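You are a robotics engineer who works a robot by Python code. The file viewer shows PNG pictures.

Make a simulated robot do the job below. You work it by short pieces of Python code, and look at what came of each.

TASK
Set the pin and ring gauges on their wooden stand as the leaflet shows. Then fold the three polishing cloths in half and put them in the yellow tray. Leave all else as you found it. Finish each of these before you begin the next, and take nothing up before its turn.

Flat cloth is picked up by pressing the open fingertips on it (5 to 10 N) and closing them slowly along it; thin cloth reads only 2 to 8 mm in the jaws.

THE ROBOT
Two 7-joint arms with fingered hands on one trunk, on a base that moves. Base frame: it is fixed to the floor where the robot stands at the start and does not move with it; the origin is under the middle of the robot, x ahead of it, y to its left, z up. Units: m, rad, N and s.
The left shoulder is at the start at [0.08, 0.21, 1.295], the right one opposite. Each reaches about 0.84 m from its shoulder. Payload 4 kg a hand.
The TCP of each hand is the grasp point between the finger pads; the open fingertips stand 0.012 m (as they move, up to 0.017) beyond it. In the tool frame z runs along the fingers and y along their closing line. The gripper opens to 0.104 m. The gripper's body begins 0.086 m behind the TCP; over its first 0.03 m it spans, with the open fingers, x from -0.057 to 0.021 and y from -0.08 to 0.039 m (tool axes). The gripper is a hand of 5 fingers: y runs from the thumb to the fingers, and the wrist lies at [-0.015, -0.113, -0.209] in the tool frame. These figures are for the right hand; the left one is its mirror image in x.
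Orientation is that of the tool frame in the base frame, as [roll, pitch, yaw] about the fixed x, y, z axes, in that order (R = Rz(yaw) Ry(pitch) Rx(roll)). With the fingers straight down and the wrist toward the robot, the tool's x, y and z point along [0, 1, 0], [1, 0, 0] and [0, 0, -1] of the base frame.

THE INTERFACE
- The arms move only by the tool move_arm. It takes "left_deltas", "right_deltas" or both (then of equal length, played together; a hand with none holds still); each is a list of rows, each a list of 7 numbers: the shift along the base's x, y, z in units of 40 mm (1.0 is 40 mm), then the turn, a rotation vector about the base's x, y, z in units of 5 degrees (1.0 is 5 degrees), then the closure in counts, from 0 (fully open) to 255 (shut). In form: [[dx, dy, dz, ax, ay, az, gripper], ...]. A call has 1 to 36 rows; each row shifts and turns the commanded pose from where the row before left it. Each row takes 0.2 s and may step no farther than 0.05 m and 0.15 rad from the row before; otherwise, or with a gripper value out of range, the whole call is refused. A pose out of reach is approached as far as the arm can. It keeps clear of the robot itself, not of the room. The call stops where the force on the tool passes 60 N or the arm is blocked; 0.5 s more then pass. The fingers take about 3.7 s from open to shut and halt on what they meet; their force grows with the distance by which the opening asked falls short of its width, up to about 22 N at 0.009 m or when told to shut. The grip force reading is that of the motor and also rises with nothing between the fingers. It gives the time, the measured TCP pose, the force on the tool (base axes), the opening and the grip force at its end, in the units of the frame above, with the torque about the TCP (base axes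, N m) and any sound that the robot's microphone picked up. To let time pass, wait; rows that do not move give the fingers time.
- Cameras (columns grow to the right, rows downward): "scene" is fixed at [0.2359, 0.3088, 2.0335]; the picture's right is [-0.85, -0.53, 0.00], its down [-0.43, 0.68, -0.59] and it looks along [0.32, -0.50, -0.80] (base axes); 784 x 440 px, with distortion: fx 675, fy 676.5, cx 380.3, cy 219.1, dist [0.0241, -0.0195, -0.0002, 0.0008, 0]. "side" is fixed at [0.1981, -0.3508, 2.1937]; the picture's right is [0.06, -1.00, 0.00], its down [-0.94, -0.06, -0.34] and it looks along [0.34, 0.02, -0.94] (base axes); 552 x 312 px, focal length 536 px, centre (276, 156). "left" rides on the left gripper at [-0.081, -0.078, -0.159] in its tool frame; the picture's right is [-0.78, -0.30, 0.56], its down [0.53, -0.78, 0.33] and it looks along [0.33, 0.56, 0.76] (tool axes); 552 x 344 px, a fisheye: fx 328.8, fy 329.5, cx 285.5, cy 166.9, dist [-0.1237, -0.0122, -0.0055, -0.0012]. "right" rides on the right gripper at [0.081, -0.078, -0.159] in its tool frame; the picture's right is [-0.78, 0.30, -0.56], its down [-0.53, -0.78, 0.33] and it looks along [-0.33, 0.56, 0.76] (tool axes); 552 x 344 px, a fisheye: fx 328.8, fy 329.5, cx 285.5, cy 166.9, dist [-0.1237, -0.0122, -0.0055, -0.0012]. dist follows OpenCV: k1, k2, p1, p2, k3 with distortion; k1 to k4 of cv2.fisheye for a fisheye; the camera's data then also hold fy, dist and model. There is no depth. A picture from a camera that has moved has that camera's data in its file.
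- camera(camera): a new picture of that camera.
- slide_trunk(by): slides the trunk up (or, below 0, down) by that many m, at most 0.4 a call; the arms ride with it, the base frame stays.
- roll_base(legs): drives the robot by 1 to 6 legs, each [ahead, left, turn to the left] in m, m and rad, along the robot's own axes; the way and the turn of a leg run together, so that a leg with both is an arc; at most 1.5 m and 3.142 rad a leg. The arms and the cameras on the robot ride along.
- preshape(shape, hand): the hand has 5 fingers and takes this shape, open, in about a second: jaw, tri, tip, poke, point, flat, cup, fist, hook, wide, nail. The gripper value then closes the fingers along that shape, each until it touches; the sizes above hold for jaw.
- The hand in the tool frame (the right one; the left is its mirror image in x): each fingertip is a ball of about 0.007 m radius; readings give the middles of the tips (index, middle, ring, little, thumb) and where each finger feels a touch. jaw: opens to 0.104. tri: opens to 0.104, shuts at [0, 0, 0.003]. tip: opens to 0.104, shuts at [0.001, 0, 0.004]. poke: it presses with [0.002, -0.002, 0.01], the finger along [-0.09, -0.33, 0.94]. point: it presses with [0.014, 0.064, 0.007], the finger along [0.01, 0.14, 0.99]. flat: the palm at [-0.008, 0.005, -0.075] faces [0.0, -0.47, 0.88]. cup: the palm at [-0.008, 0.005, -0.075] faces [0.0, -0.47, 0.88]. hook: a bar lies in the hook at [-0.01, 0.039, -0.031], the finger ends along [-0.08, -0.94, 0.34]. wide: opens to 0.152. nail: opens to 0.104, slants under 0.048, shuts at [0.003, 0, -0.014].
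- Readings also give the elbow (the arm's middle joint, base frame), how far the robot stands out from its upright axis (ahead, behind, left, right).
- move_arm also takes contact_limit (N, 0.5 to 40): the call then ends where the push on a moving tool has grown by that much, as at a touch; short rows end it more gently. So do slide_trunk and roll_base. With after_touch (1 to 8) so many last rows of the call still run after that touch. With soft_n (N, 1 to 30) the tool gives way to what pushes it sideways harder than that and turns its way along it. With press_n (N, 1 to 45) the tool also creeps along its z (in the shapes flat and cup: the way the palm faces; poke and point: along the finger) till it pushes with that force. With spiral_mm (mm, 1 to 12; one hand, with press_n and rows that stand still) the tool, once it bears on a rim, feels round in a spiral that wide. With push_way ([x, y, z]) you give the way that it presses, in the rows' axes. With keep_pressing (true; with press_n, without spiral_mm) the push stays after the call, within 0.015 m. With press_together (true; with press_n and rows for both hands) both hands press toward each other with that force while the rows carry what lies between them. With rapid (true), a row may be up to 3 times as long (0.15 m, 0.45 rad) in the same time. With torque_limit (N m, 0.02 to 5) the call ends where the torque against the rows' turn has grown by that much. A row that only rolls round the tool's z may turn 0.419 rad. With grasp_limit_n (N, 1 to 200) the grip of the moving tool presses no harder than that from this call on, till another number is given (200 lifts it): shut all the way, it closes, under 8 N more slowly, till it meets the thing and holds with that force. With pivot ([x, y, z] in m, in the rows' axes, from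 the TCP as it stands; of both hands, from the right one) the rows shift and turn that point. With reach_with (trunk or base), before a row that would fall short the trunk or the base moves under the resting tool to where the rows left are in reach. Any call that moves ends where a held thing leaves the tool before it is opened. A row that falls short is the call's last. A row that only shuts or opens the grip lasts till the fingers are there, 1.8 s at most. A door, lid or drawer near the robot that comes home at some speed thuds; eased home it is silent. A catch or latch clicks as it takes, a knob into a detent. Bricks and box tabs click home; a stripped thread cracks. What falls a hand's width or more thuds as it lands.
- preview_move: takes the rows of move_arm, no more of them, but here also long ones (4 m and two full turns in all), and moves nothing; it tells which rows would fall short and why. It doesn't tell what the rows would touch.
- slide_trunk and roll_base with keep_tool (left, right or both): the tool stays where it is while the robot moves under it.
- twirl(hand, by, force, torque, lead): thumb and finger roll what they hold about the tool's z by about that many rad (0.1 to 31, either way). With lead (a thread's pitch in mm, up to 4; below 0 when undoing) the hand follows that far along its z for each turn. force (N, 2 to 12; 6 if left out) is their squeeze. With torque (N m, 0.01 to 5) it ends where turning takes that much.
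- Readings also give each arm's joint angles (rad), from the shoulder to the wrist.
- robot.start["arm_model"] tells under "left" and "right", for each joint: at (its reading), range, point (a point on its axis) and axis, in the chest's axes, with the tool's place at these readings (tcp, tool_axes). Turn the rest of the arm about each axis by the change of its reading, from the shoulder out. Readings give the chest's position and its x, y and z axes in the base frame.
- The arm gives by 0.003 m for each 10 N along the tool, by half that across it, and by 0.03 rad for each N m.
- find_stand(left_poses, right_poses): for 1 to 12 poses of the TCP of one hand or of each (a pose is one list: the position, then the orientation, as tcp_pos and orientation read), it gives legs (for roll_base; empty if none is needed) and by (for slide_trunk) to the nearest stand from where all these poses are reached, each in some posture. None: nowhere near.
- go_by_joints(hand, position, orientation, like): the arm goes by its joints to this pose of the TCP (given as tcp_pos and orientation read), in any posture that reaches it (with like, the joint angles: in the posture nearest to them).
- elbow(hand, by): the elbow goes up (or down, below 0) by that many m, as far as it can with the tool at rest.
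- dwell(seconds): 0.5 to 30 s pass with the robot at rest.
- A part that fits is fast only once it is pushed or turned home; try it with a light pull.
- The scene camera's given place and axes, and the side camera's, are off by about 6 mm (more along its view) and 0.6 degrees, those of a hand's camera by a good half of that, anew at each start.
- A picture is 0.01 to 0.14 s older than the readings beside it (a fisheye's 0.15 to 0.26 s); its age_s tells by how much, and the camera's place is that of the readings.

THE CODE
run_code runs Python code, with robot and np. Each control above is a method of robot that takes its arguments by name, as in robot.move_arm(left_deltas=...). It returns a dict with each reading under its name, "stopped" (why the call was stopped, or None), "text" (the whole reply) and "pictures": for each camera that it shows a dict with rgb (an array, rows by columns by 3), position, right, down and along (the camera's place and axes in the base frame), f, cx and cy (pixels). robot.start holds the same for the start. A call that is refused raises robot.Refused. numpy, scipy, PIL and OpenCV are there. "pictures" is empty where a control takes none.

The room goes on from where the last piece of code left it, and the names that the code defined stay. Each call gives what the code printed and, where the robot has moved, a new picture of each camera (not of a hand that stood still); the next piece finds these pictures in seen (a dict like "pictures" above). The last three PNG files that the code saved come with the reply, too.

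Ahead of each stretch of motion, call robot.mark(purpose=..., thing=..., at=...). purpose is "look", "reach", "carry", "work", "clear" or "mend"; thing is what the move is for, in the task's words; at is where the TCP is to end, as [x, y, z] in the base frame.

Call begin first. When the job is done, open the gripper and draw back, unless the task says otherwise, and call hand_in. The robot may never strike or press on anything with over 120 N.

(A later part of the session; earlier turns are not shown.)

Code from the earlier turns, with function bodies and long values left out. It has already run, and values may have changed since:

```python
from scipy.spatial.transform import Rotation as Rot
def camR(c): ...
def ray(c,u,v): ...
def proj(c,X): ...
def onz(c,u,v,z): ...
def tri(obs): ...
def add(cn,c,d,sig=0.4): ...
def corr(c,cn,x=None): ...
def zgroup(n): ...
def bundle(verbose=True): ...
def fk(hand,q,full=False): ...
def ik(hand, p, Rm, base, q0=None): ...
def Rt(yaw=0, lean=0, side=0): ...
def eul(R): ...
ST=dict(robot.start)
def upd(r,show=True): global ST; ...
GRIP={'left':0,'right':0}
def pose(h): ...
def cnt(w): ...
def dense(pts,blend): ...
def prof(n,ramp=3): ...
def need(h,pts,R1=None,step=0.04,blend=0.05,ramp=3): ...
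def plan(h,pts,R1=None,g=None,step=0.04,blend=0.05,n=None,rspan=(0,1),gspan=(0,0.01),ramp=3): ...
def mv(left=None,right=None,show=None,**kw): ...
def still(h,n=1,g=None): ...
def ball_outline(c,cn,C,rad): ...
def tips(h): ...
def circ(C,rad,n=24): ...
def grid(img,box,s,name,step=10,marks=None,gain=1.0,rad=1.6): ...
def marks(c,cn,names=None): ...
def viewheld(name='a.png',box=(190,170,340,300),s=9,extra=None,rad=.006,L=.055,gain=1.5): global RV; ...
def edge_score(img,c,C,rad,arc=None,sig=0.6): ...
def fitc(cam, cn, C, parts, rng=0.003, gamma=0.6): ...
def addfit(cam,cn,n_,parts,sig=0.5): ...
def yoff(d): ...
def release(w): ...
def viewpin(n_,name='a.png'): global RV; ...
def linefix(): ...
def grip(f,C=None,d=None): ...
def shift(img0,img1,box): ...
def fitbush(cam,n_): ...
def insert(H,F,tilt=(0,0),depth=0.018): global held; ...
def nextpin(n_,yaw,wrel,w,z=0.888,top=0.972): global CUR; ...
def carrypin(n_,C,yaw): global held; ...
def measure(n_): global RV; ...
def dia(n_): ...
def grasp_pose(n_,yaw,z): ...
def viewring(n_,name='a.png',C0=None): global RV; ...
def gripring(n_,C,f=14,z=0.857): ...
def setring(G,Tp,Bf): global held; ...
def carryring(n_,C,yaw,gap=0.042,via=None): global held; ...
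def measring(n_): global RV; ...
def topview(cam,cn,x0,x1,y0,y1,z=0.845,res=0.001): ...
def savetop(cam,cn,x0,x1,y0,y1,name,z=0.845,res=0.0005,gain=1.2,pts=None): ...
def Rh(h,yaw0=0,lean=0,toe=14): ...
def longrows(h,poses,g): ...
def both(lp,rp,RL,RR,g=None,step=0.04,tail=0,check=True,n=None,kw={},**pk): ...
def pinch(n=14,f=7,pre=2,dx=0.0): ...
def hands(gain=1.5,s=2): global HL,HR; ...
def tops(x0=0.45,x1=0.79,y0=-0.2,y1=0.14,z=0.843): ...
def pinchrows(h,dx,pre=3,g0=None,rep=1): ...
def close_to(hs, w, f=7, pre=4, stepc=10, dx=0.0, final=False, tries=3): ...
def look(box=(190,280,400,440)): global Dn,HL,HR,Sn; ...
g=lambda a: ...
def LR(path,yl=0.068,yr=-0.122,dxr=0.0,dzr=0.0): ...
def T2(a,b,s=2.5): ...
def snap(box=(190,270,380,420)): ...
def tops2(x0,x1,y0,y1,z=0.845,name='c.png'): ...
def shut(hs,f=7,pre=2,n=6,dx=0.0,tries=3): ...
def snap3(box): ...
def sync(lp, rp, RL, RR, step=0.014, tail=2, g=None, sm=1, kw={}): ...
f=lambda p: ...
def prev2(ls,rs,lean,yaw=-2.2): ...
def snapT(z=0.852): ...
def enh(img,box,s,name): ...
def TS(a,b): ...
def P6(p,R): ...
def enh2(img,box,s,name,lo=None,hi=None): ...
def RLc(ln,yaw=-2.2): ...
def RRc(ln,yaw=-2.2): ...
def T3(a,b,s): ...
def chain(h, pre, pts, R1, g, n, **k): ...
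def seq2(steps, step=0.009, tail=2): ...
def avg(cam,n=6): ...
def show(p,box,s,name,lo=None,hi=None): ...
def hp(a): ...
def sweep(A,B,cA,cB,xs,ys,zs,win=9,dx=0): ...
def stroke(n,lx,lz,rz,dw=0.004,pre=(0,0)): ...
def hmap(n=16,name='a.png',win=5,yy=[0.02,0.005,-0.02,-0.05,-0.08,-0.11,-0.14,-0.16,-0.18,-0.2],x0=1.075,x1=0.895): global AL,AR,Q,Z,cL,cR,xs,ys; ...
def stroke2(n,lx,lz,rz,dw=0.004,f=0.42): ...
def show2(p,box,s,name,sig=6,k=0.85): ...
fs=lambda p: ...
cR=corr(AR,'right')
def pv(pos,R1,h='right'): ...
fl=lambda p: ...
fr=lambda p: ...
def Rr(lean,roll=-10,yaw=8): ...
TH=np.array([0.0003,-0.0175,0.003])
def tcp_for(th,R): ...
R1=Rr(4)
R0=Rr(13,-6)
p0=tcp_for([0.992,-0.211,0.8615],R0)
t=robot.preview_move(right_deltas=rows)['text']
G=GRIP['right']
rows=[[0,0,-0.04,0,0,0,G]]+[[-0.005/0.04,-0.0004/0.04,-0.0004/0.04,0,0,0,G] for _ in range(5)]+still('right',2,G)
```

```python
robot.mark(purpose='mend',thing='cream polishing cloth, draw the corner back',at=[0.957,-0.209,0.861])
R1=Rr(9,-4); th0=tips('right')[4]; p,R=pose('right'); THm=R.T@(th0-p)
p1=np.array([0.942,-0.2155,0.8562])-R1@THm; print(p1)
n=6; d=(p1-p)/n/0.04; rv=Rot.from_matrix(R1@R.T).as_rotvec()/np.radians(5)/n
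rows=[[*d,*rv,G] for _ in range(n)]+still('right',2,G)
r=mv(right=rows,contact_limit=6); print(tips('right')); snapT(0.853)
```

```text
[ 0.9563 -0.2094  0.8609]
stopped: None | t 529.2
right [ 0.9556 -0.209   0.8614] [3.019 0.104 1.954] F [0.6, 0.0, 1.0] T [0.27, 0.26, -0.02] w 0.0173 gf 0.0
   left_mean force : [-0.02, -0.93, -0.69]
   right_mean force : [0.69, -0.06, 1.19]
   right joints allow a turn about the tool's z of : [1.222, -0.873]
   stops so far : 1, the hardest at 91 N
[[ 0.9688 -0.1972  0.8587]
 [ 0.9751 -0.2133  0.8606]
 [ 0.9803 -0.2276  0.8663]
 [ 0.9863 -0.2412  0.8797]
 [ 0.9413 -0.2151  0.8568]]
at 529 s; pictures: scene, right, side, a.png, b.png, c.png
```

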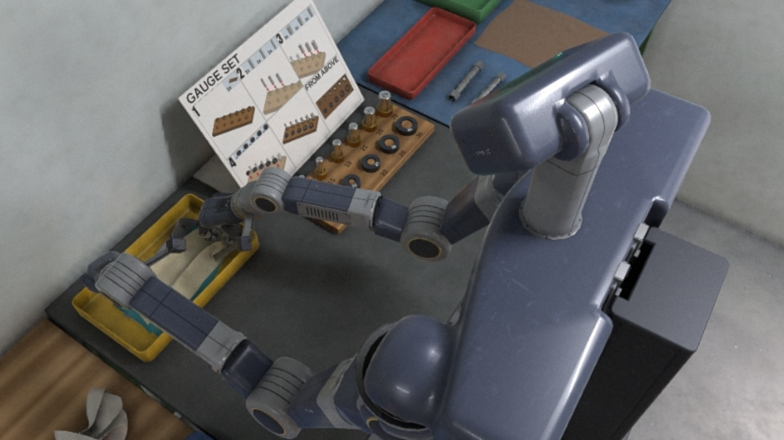

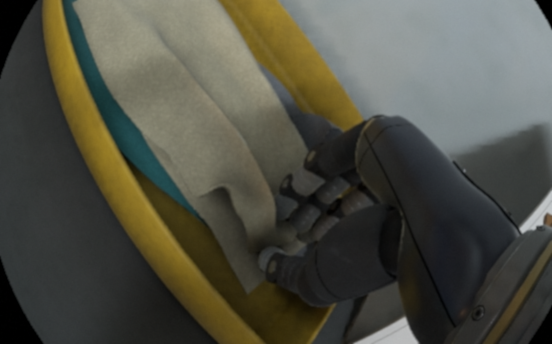

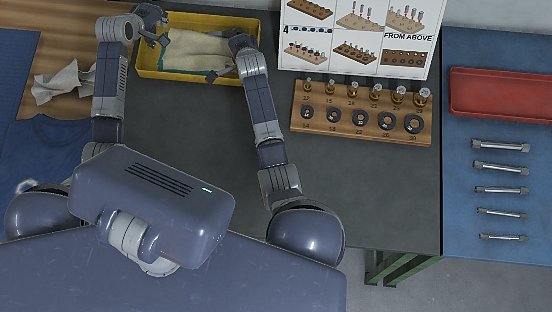

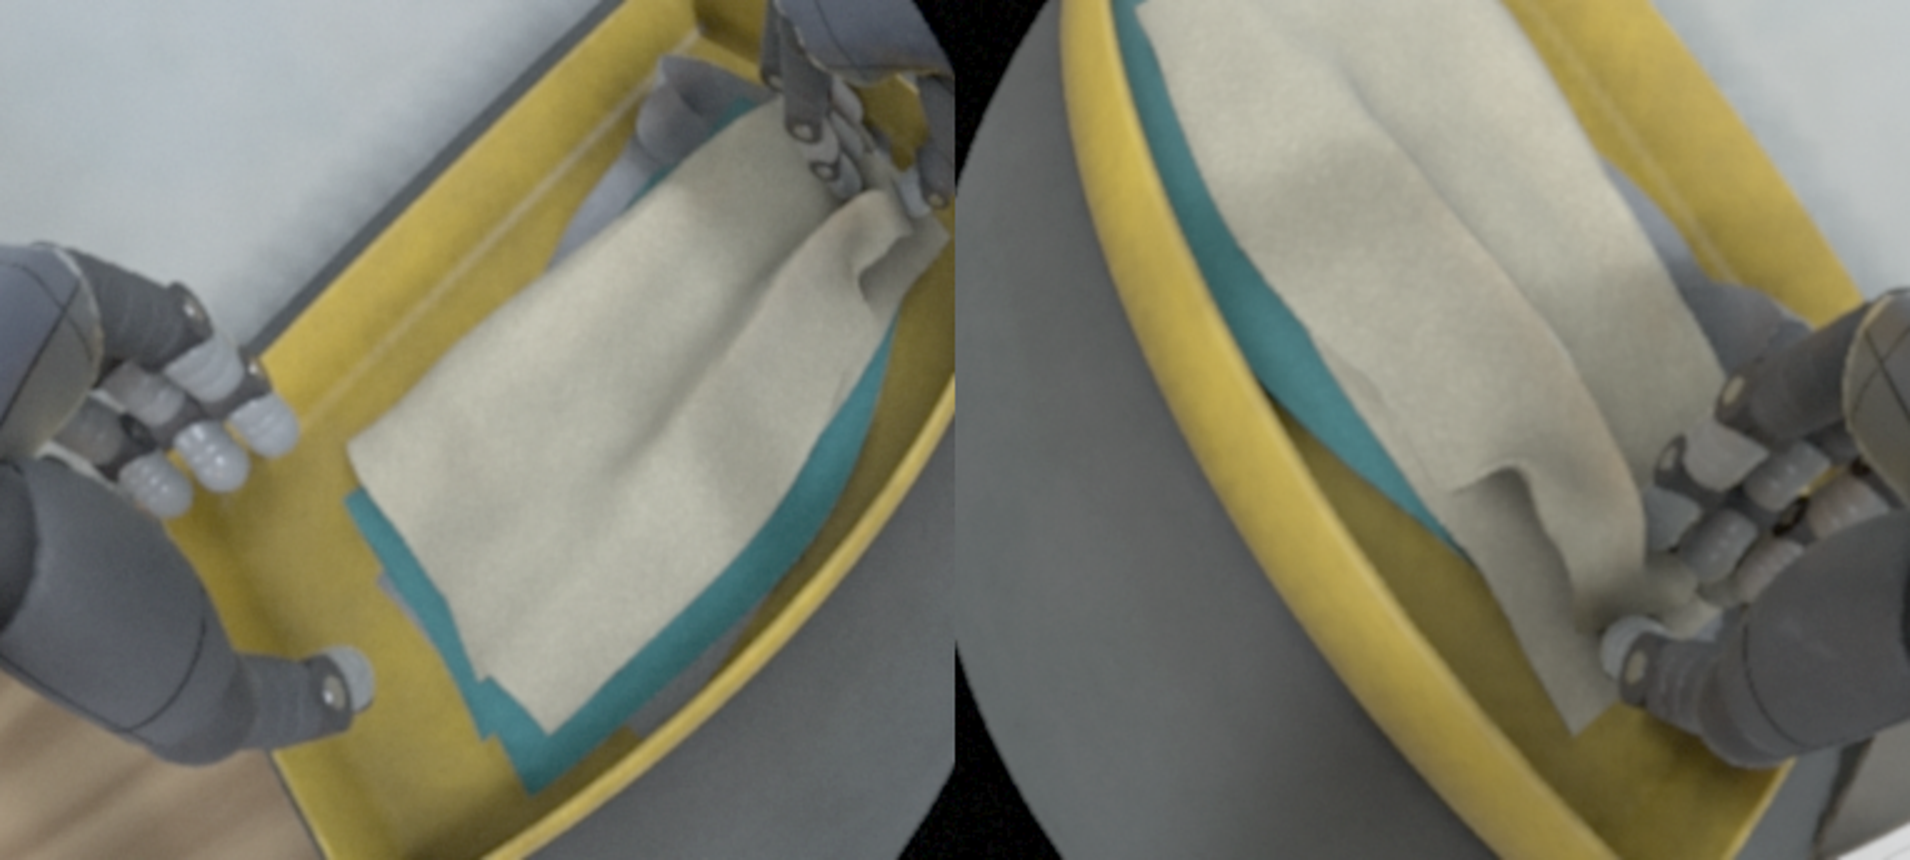

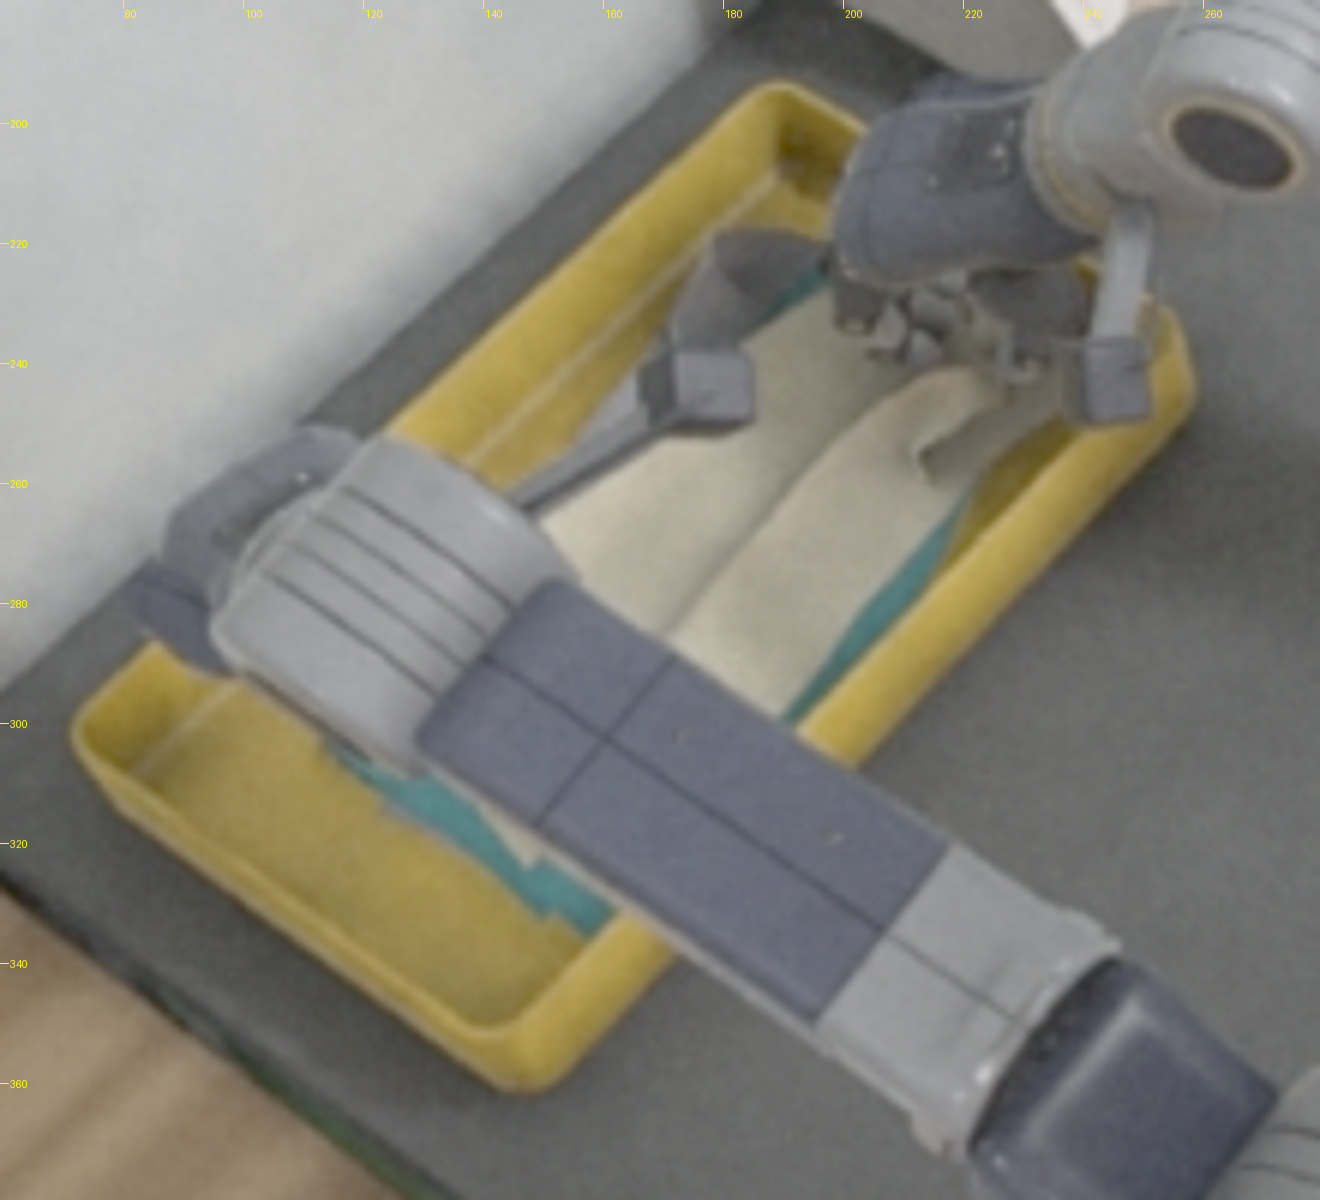

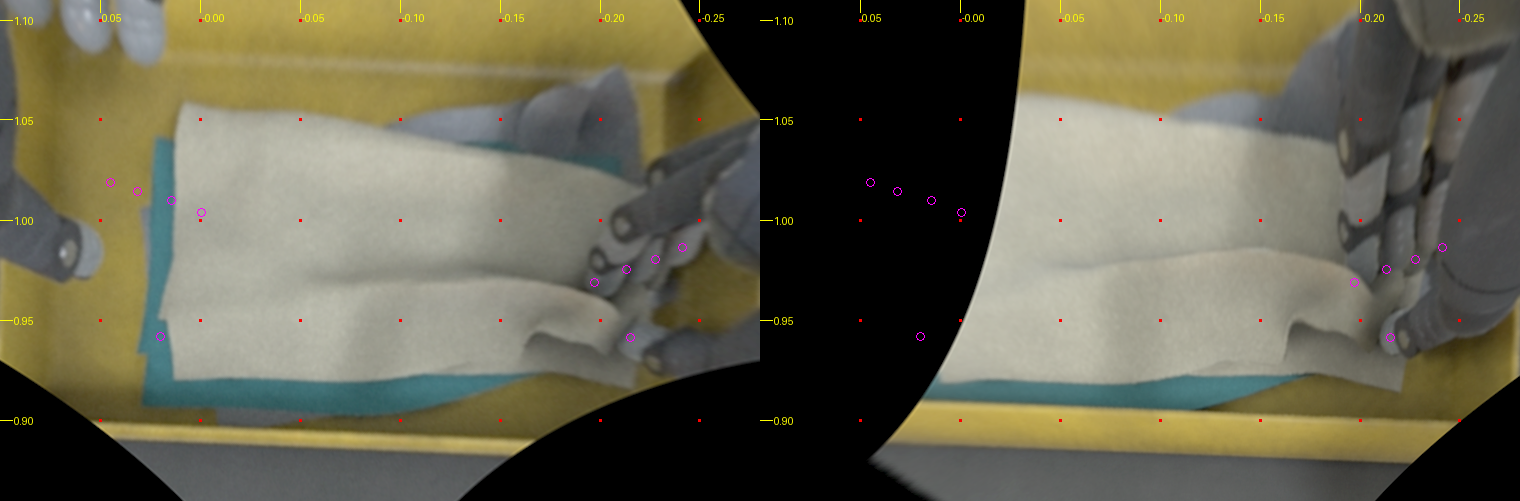

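```python
robot.mark(purpose='clear',thing='cream polishing cloth, lift off',at=[0.965,-0.185,0.94])
rows=plan('right',[[0.956,-0.209,0.885],[0.965,-0.185,0.94]],Rh('right',0,5),g=cnt(0.05),step=0.014,gspan=(0.4,1))+still('right',2,cnt(0.05))
t=robot.preview_move(right_deltas=rows)['text']; print(t.split('\n')[0]); print(np.round(rows,2))
if t.startswith('every row'):
    r=mv(right=rows); snapT(0.853)
```

```text
every row is in reach
[[  0.     0.     0.09   0.03   0.03  -0.07 213.  ]
 [  0.01   0.01   0.19   0.07   0.06  -0.14 213.  ]
 [  0.02   0.05   0.27   0.1    0.09  -0.22 213.  ]
 [  0.04   0.09   0.31   0.12   0.11  -0.25 207.  ]
 [  0.04   0.11   0.3    0.12   0.11  -0.25 192.  ]
 [  0.05   0.12   0.3    0.12   0.11  -0.25 177.  ]
 [  0.04   0.11   0.25   0.1    0.09  -0.22 162.  ]
 [  0.03   0.07   0.17   0.07   0.06  -0.14 147.  ]
 [  0.01   0.04   0.08   0.03   0.03  -0.07 132.  ]
 [  0.     0.     0.     0.     0.     0.   132.4 ]
 [  0.     0.     0.     0.     0.     0.   132.4 ]]
stopped: None | t 531.4
right [ 0.9653 -0.1855  0.9403] [3.054 0.017 1.812] F [-0.1, 0.5, -0.2] T [0.08, -0.06, -0.21] w 0.0485 gf 0.1
   left_mean force : [0.04, -0.9, -0.68]
   right_mean force : [-0.36, 0.41, -0.07]
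   right joints allow a turn about the tool's z of : [1.047, -1.047]
   stops so far : 1, the hardest at 91 N
at 531 s; pictures: scene, right, side, a.png, b.png, c.png
```

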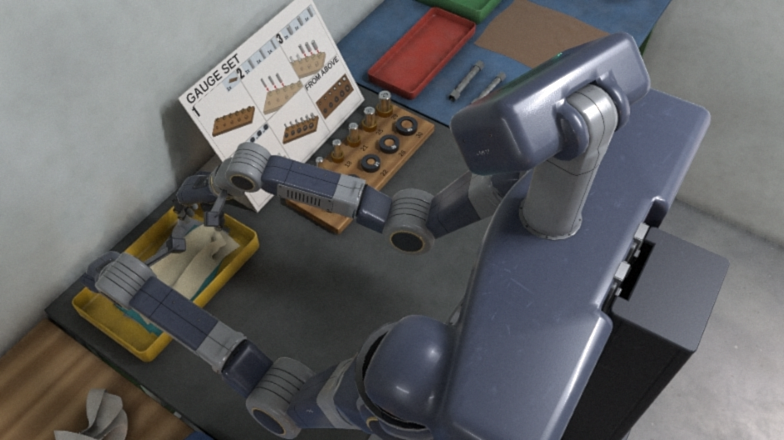

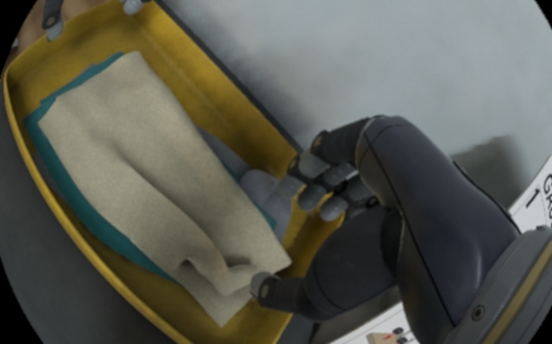

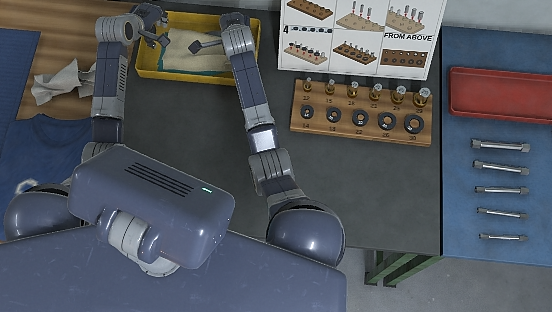

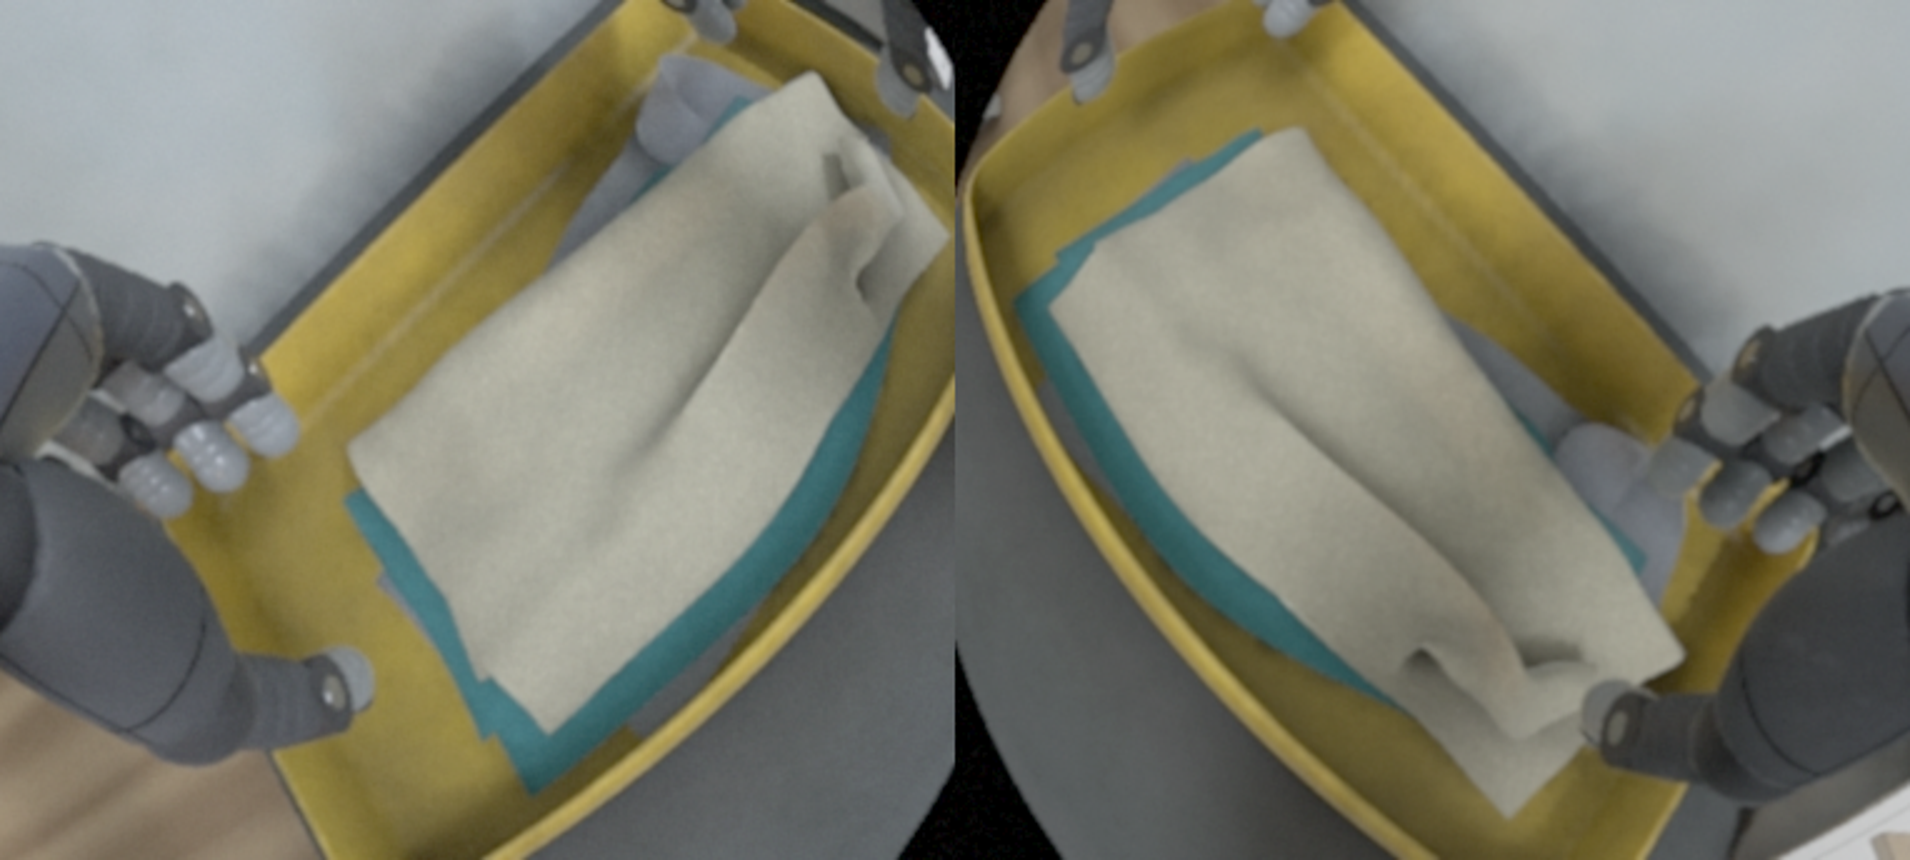

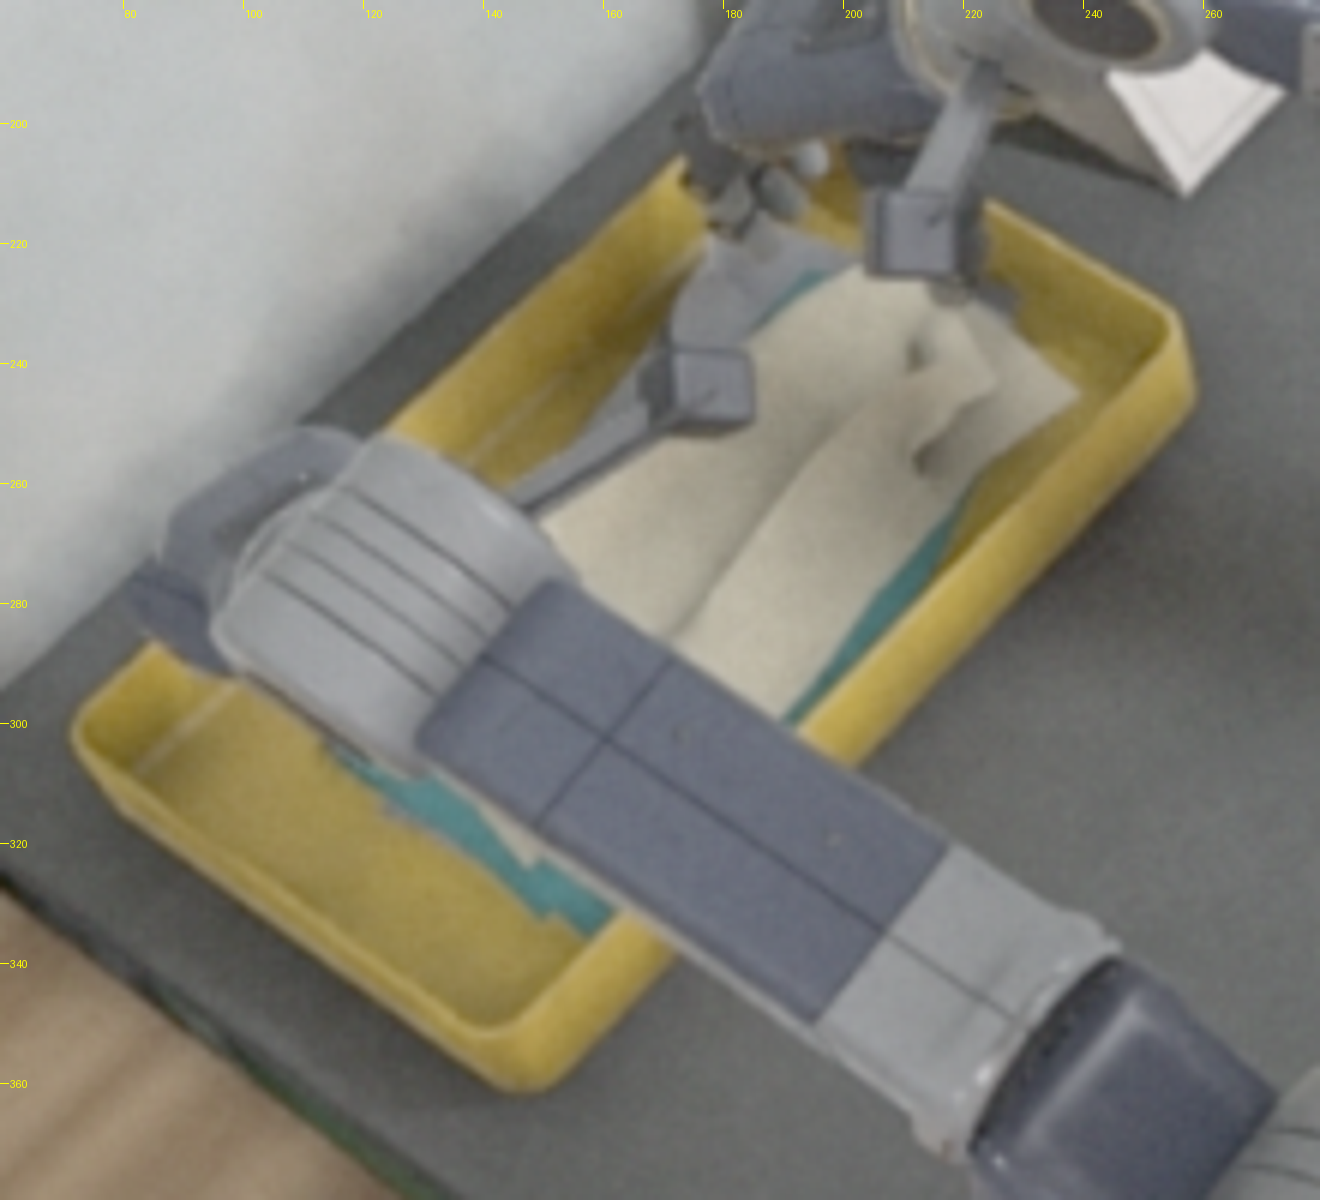

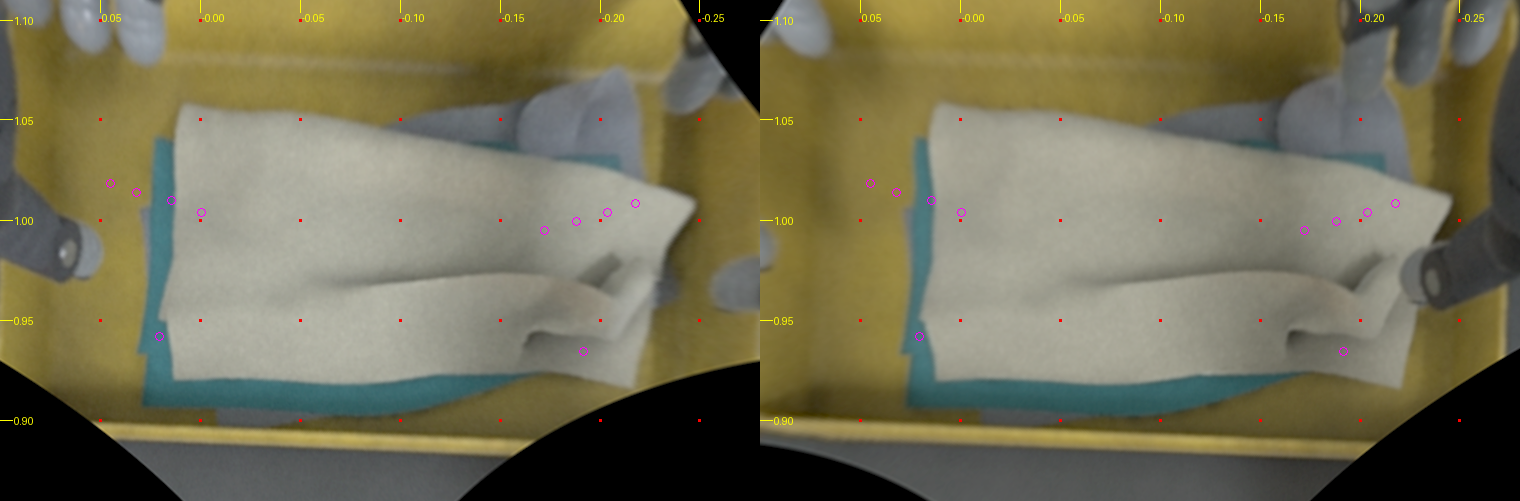

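```python
print(pose('left')); print(pose('right'))
from PIL import Image
for c in ['scene','side']:
    r = robot.camera(camera=c)
    im = Image.fromarray(r['pictures'][c]['rgb'])
    im = im.resize((im.width*2, im.height*2), Image.LANCZOS)
    im.save(f'/tmp/f_{c}.png')
```

```text
(array([0.9749, 0.0118, 0.9451]), array([[ 0.2404,  0.9674,  0.0798],
       [ 0.9704, -0.2414,  0.0039],
       [ 0.023 ,  0.0765, -0.9968]]))
(array([ 0.9653, -0.1855,  0.9403]), array([[-0.2388,  0.967 ,  0.089 ],
       [ 0.9709,  0.2394,  0.0045],
       [-0.017 ,  0.0875, -0.996 ]]))
at 531 s; pictures: f_scene.png, f_side.png
```

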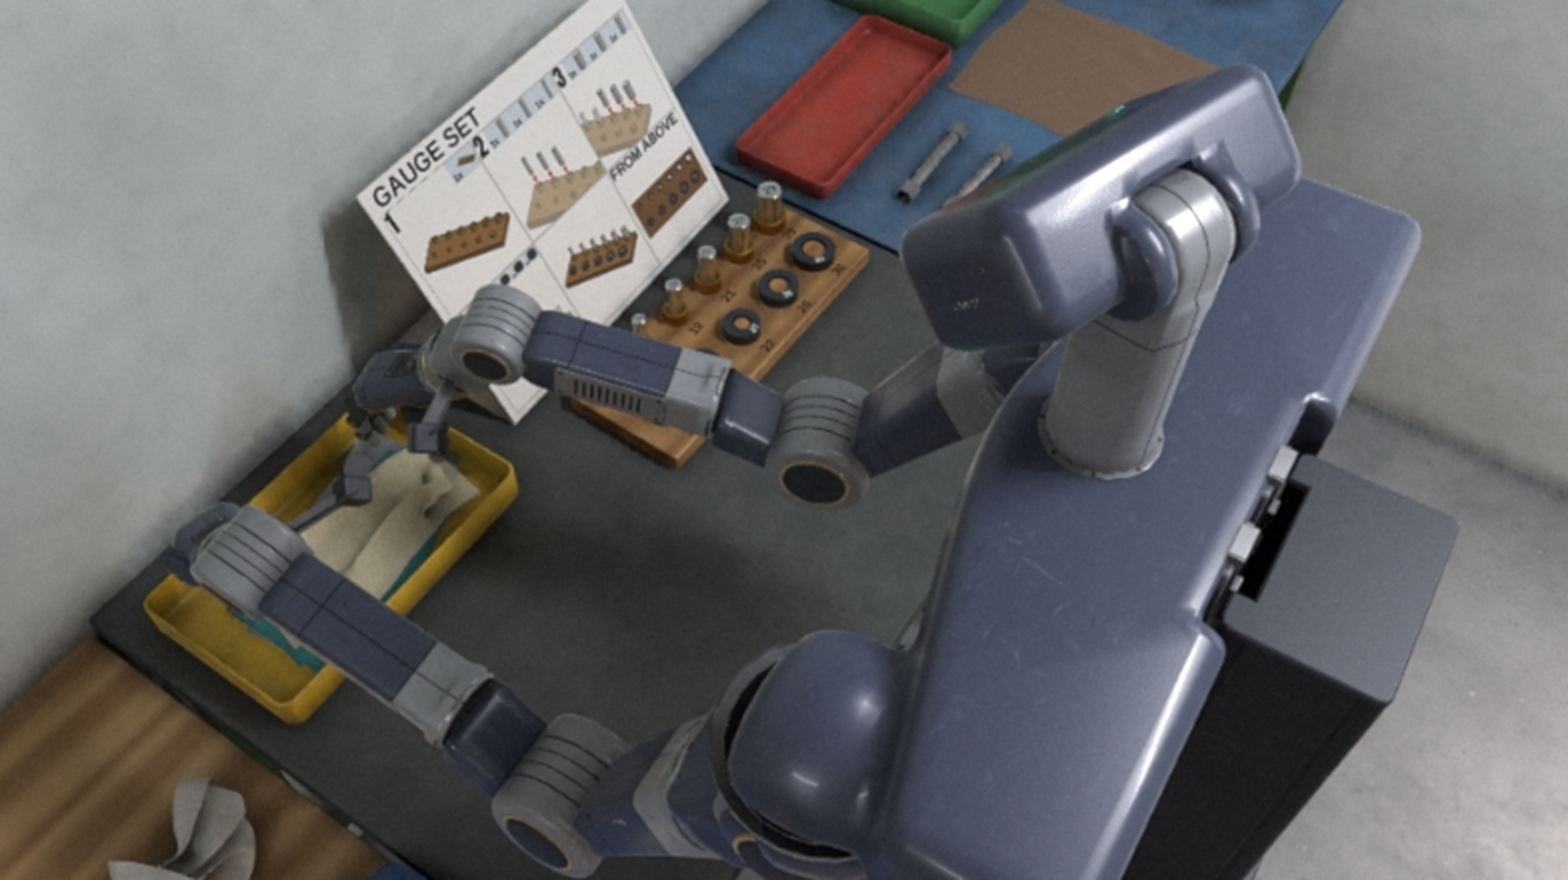

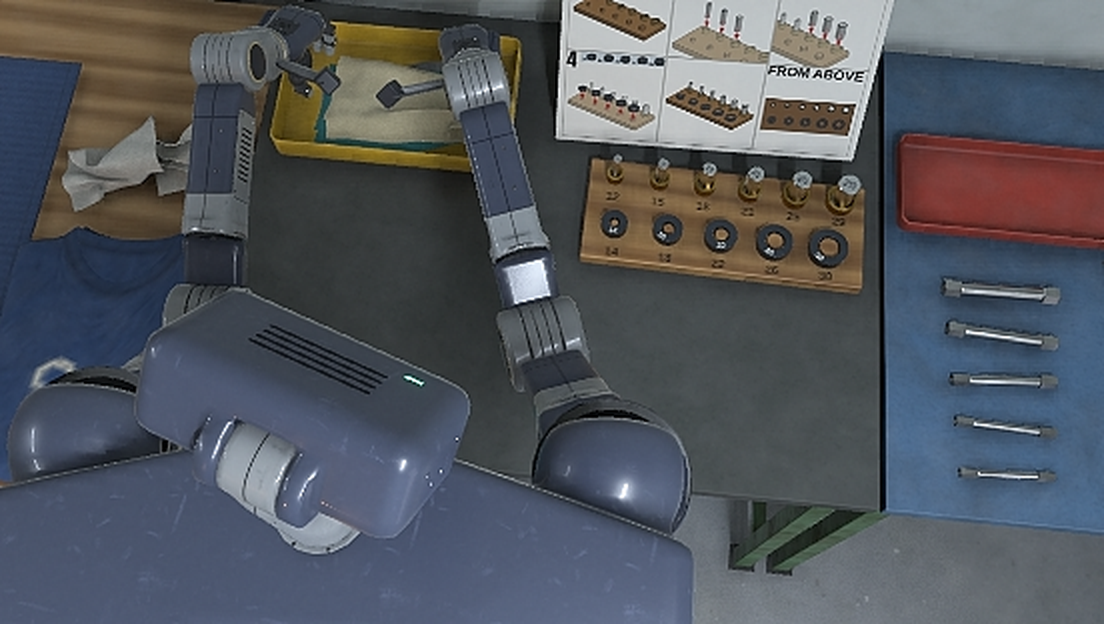

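```python
snapT(0.856)
print(ST['left_elbow'] if 'left_elbow' in ST else [k for k in ST.keys()])
```

```text
[0.56, 0.051, 1.06]
at 531 s; pictures: a.png, b.png, c.png
```

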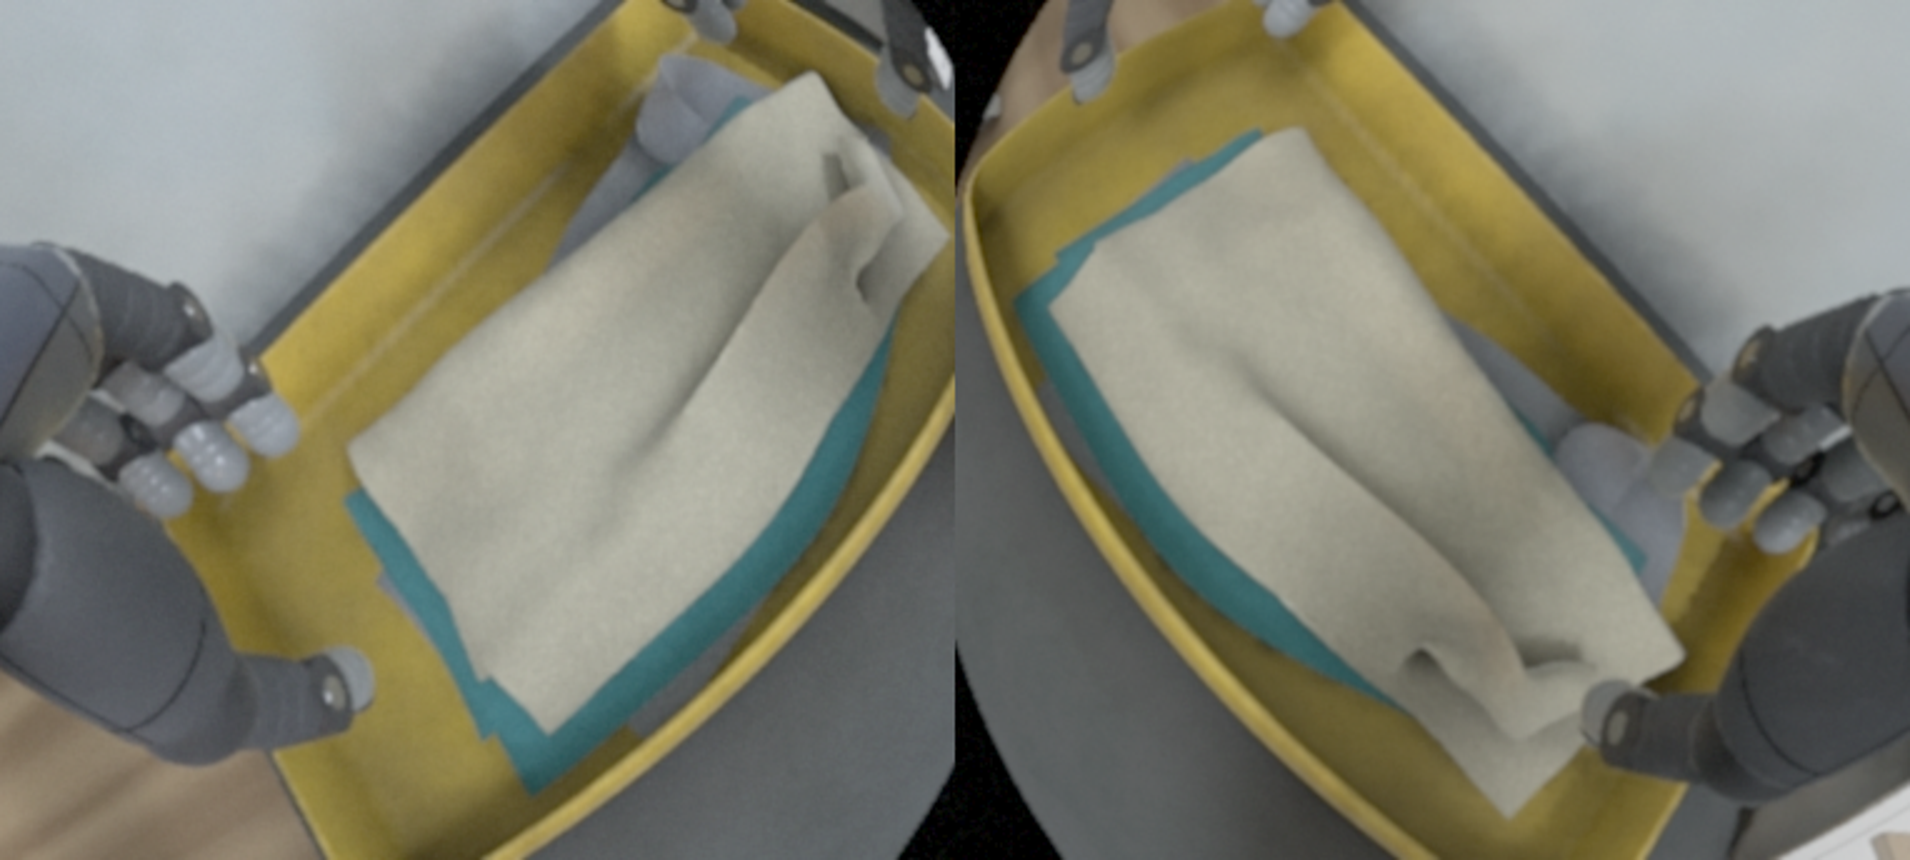

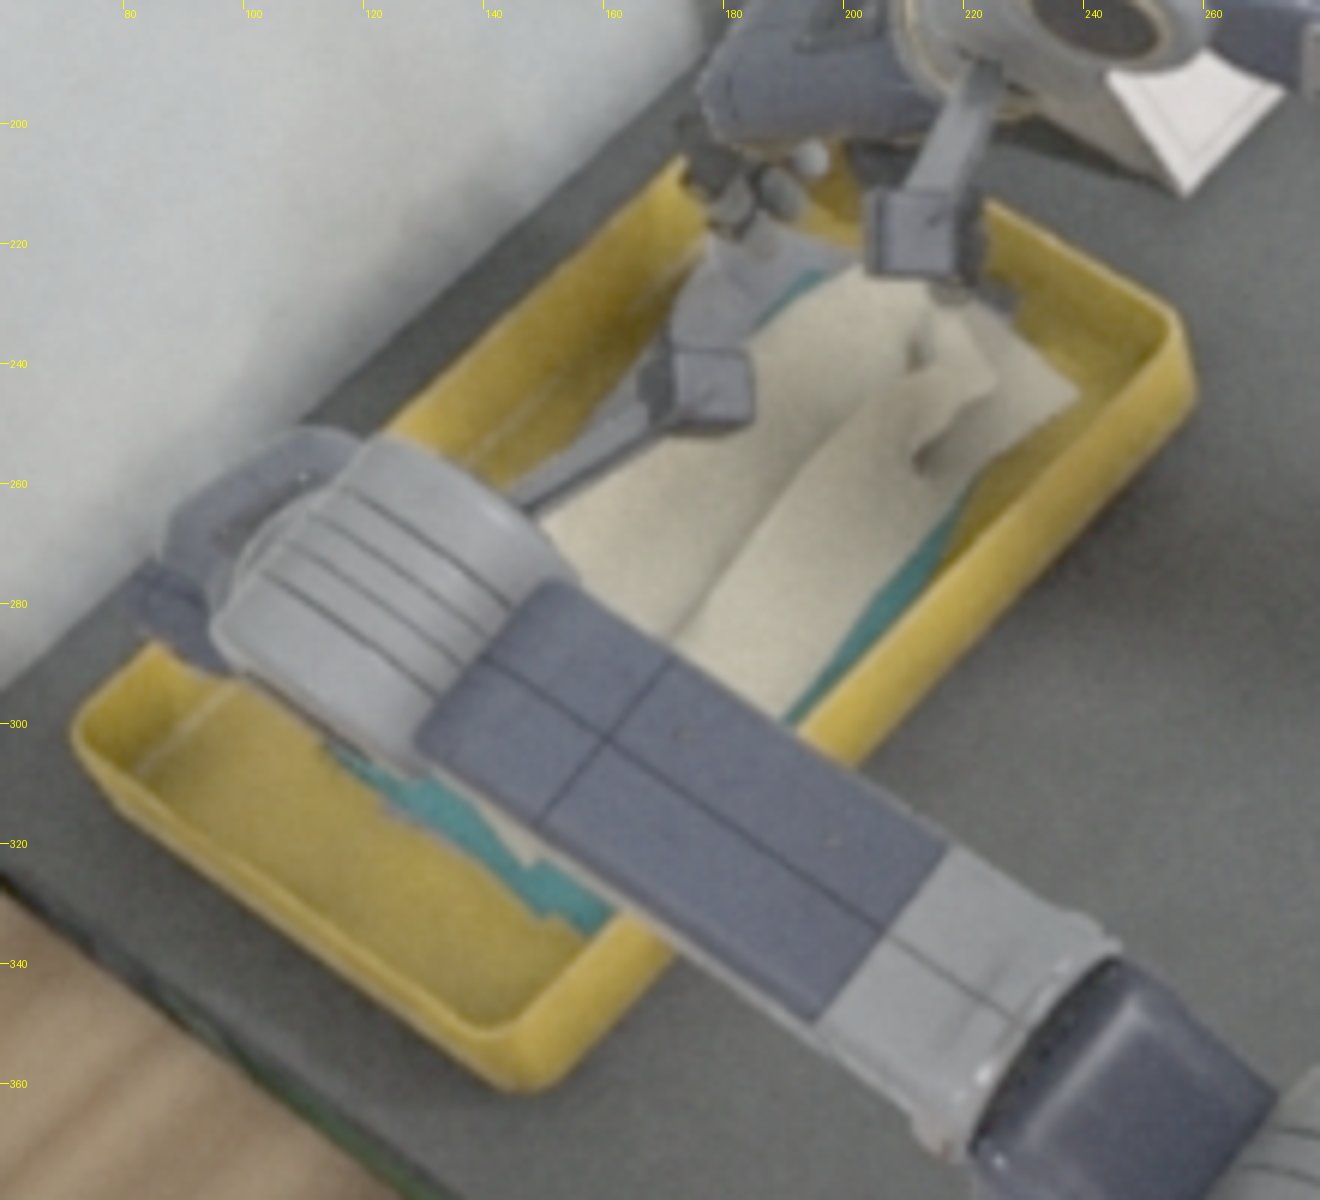

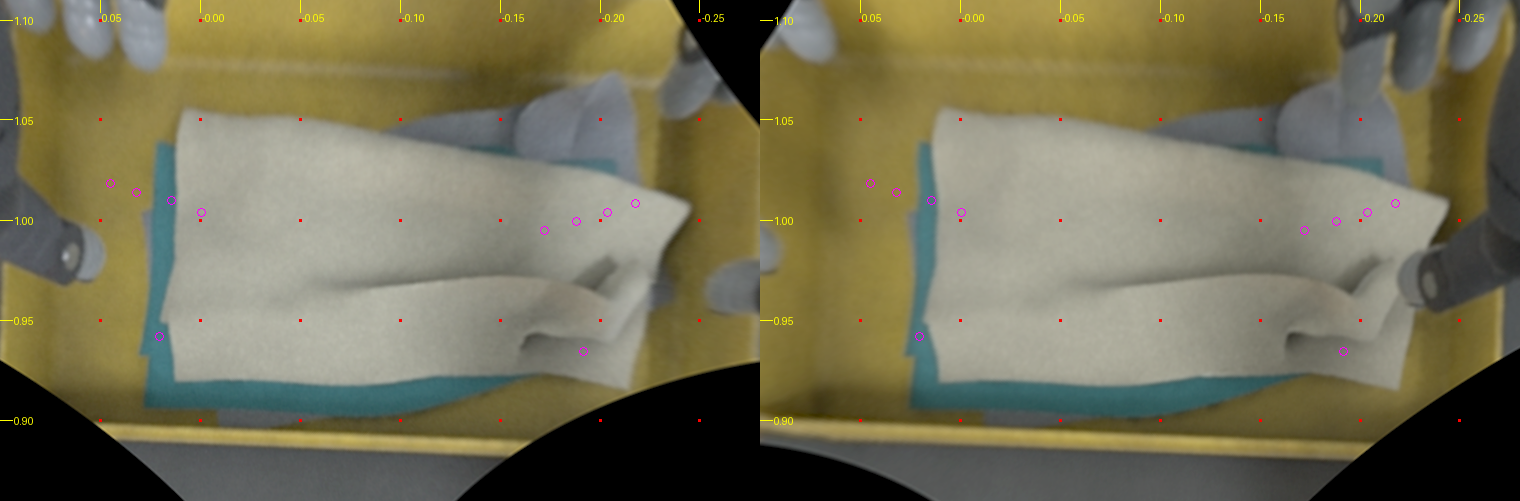

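```python
robot.mark(purpose='clear', thing='polishing cloths in the yellow tray', at=[0.76,-0.20,1.06])
r = sync([np.array([0.95,0.02,1.0]),np.array([0.76,0.10,1.06])],
         [np.array([0.94,-0.187,0.995]),np.array([0.76,-0.20,1.06])],
         Rh('left',0,10),Rh('right',0,10),step=0.028,tail=1,g=0)
print(None if r is None else r['text'][:1500])
```

```text
stopped: None | t 534.7
left [0.7599 0.1003 1.0603] [ 2.979 -0.038  1.329] F [-0.4, -0.6, -0.1] T [0.23, 0.04, 0.09] w 0.104 gf 0.0
right [ 0.7598 -0.1994  1.0601] [2.977 0.043 1.815] F [0.7, -0.8, 0.4] T [0.28, 0.04, 0.05] w 0.0985 gf 0.1
   left joints allow a turn about the tool's z of : [3.316, -4.189]
   right joints allow a turn about the tool's z of : [3.142, -3.84]
   stops so far : 1, the hardest at 91 N
clock: 534.7
left_tcp_pos: [0.7599, 0.1003, 1.0603]
left_orientation: [2.979, -0.038, 1.329]
left_wrist_force: [-0.4, -0.6, -0.1]
left_wrist_torque: [0.23, 0.04, 0.09]
left_gripper_width: 0.104
left_grasp_force: 0.0
left_shape: jaw
left_fingertips: [[-0.0058, 0.059, 0.0029], [0.0106, 0.0589, 0.0034], [0.0282, 0.0597, 0.0002], [0.0426, 0.0538, -0.0173], [0.0003, -0.0599, 0.0014]]
left_joint angles: [0.391, 0.428, 0.033, 2.035, 0.431, -1.742, -0.443]
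left_elbow: [0.461, 0.069, 1.004]
right_tcp_pos: [0.7598, -0.1994, 1.0601]
right_orientation: [2.977, 0.043, 1.815]
right_wrist_force: [0.7, -0.8, 0.4]
right_wrist_torque: [0.28, 0.04, 0.05]
right_gripper_width: 0.0985
right_grasp_force: 0.1
right_shape: jaw
right_fingertips: [[0.0061, 0.0583, 0.0031], [-0.0105, 0.0581, 0.0042], [-0.0286, 0.0597, -0.0004], [-0.0435, 0.0556, -0.0176], [-0.0001, -0.0598, 0.0008]]
right_joint angles: [-0.469, 0.466, -0.072, 1.969, -0.213, -1.651, 0.175]
right_elbow: [0.466, -0.339, 1.008]
left joints allow a turn about the tool's z of: [3.316, -4.189]
right joints allow a turn about the tool's z of: [3.142, -3.84]
trunk travel left (down, up): [-0.66, 0.18]
robot x, y, heading: [0.2823, -0.1809, -0.006]
stands out: [0.55, 0.27, 0.37, 0.3]
chest position: [0.2842, -0.1794, 1.2852]
chest axes: [[1.0, -0.005, -0.0021], [0.005, 1.0, -0.0007], [0.0021, 0.0007, 1.0]]
stops so far: 1, the hardest at 91 N
at 535 s; pictures: scene, right, left, side
```

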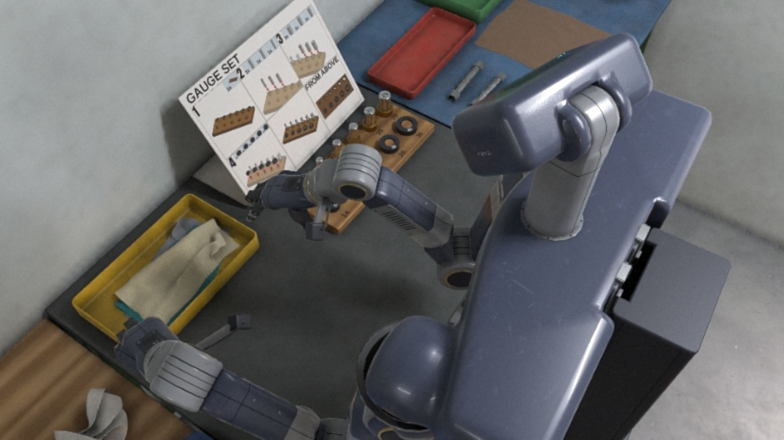

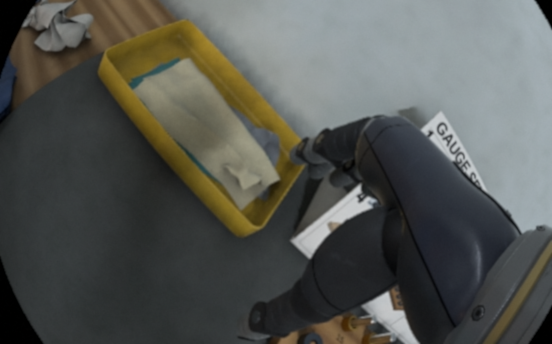

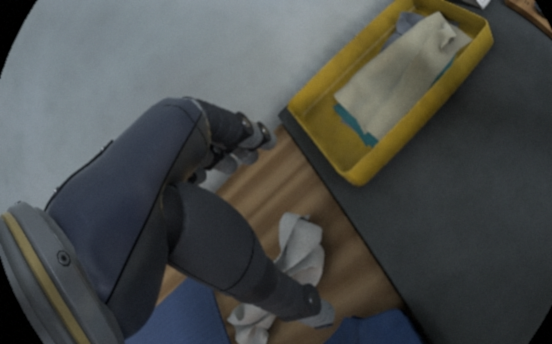

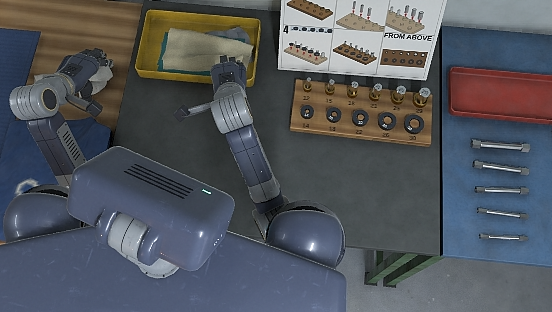

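```python
for c in ['scene','side']:
    a=robot.start['pictures'][c]['rgb']; b=robot.camera(camera=c)['pictures'][c]['rgb']
    im=Image.fromarray(np.vstack([a,b])); k=2
    im.resize((im.width*k,im.height*k),Image.LANCZOS).save(f'/tmp/cmp_{c}.png')
p=robot.camera(camera='scene')['pictures']['scene']
Image.fromarray(p['rgb'][180:350,60:280]).resize((1320,1020),Image.BICUBIC).save('/tmp/tray.png')
```

```text
at 535 s; pictures: cmp_scene.png, cmp_side.png, tray.png
```

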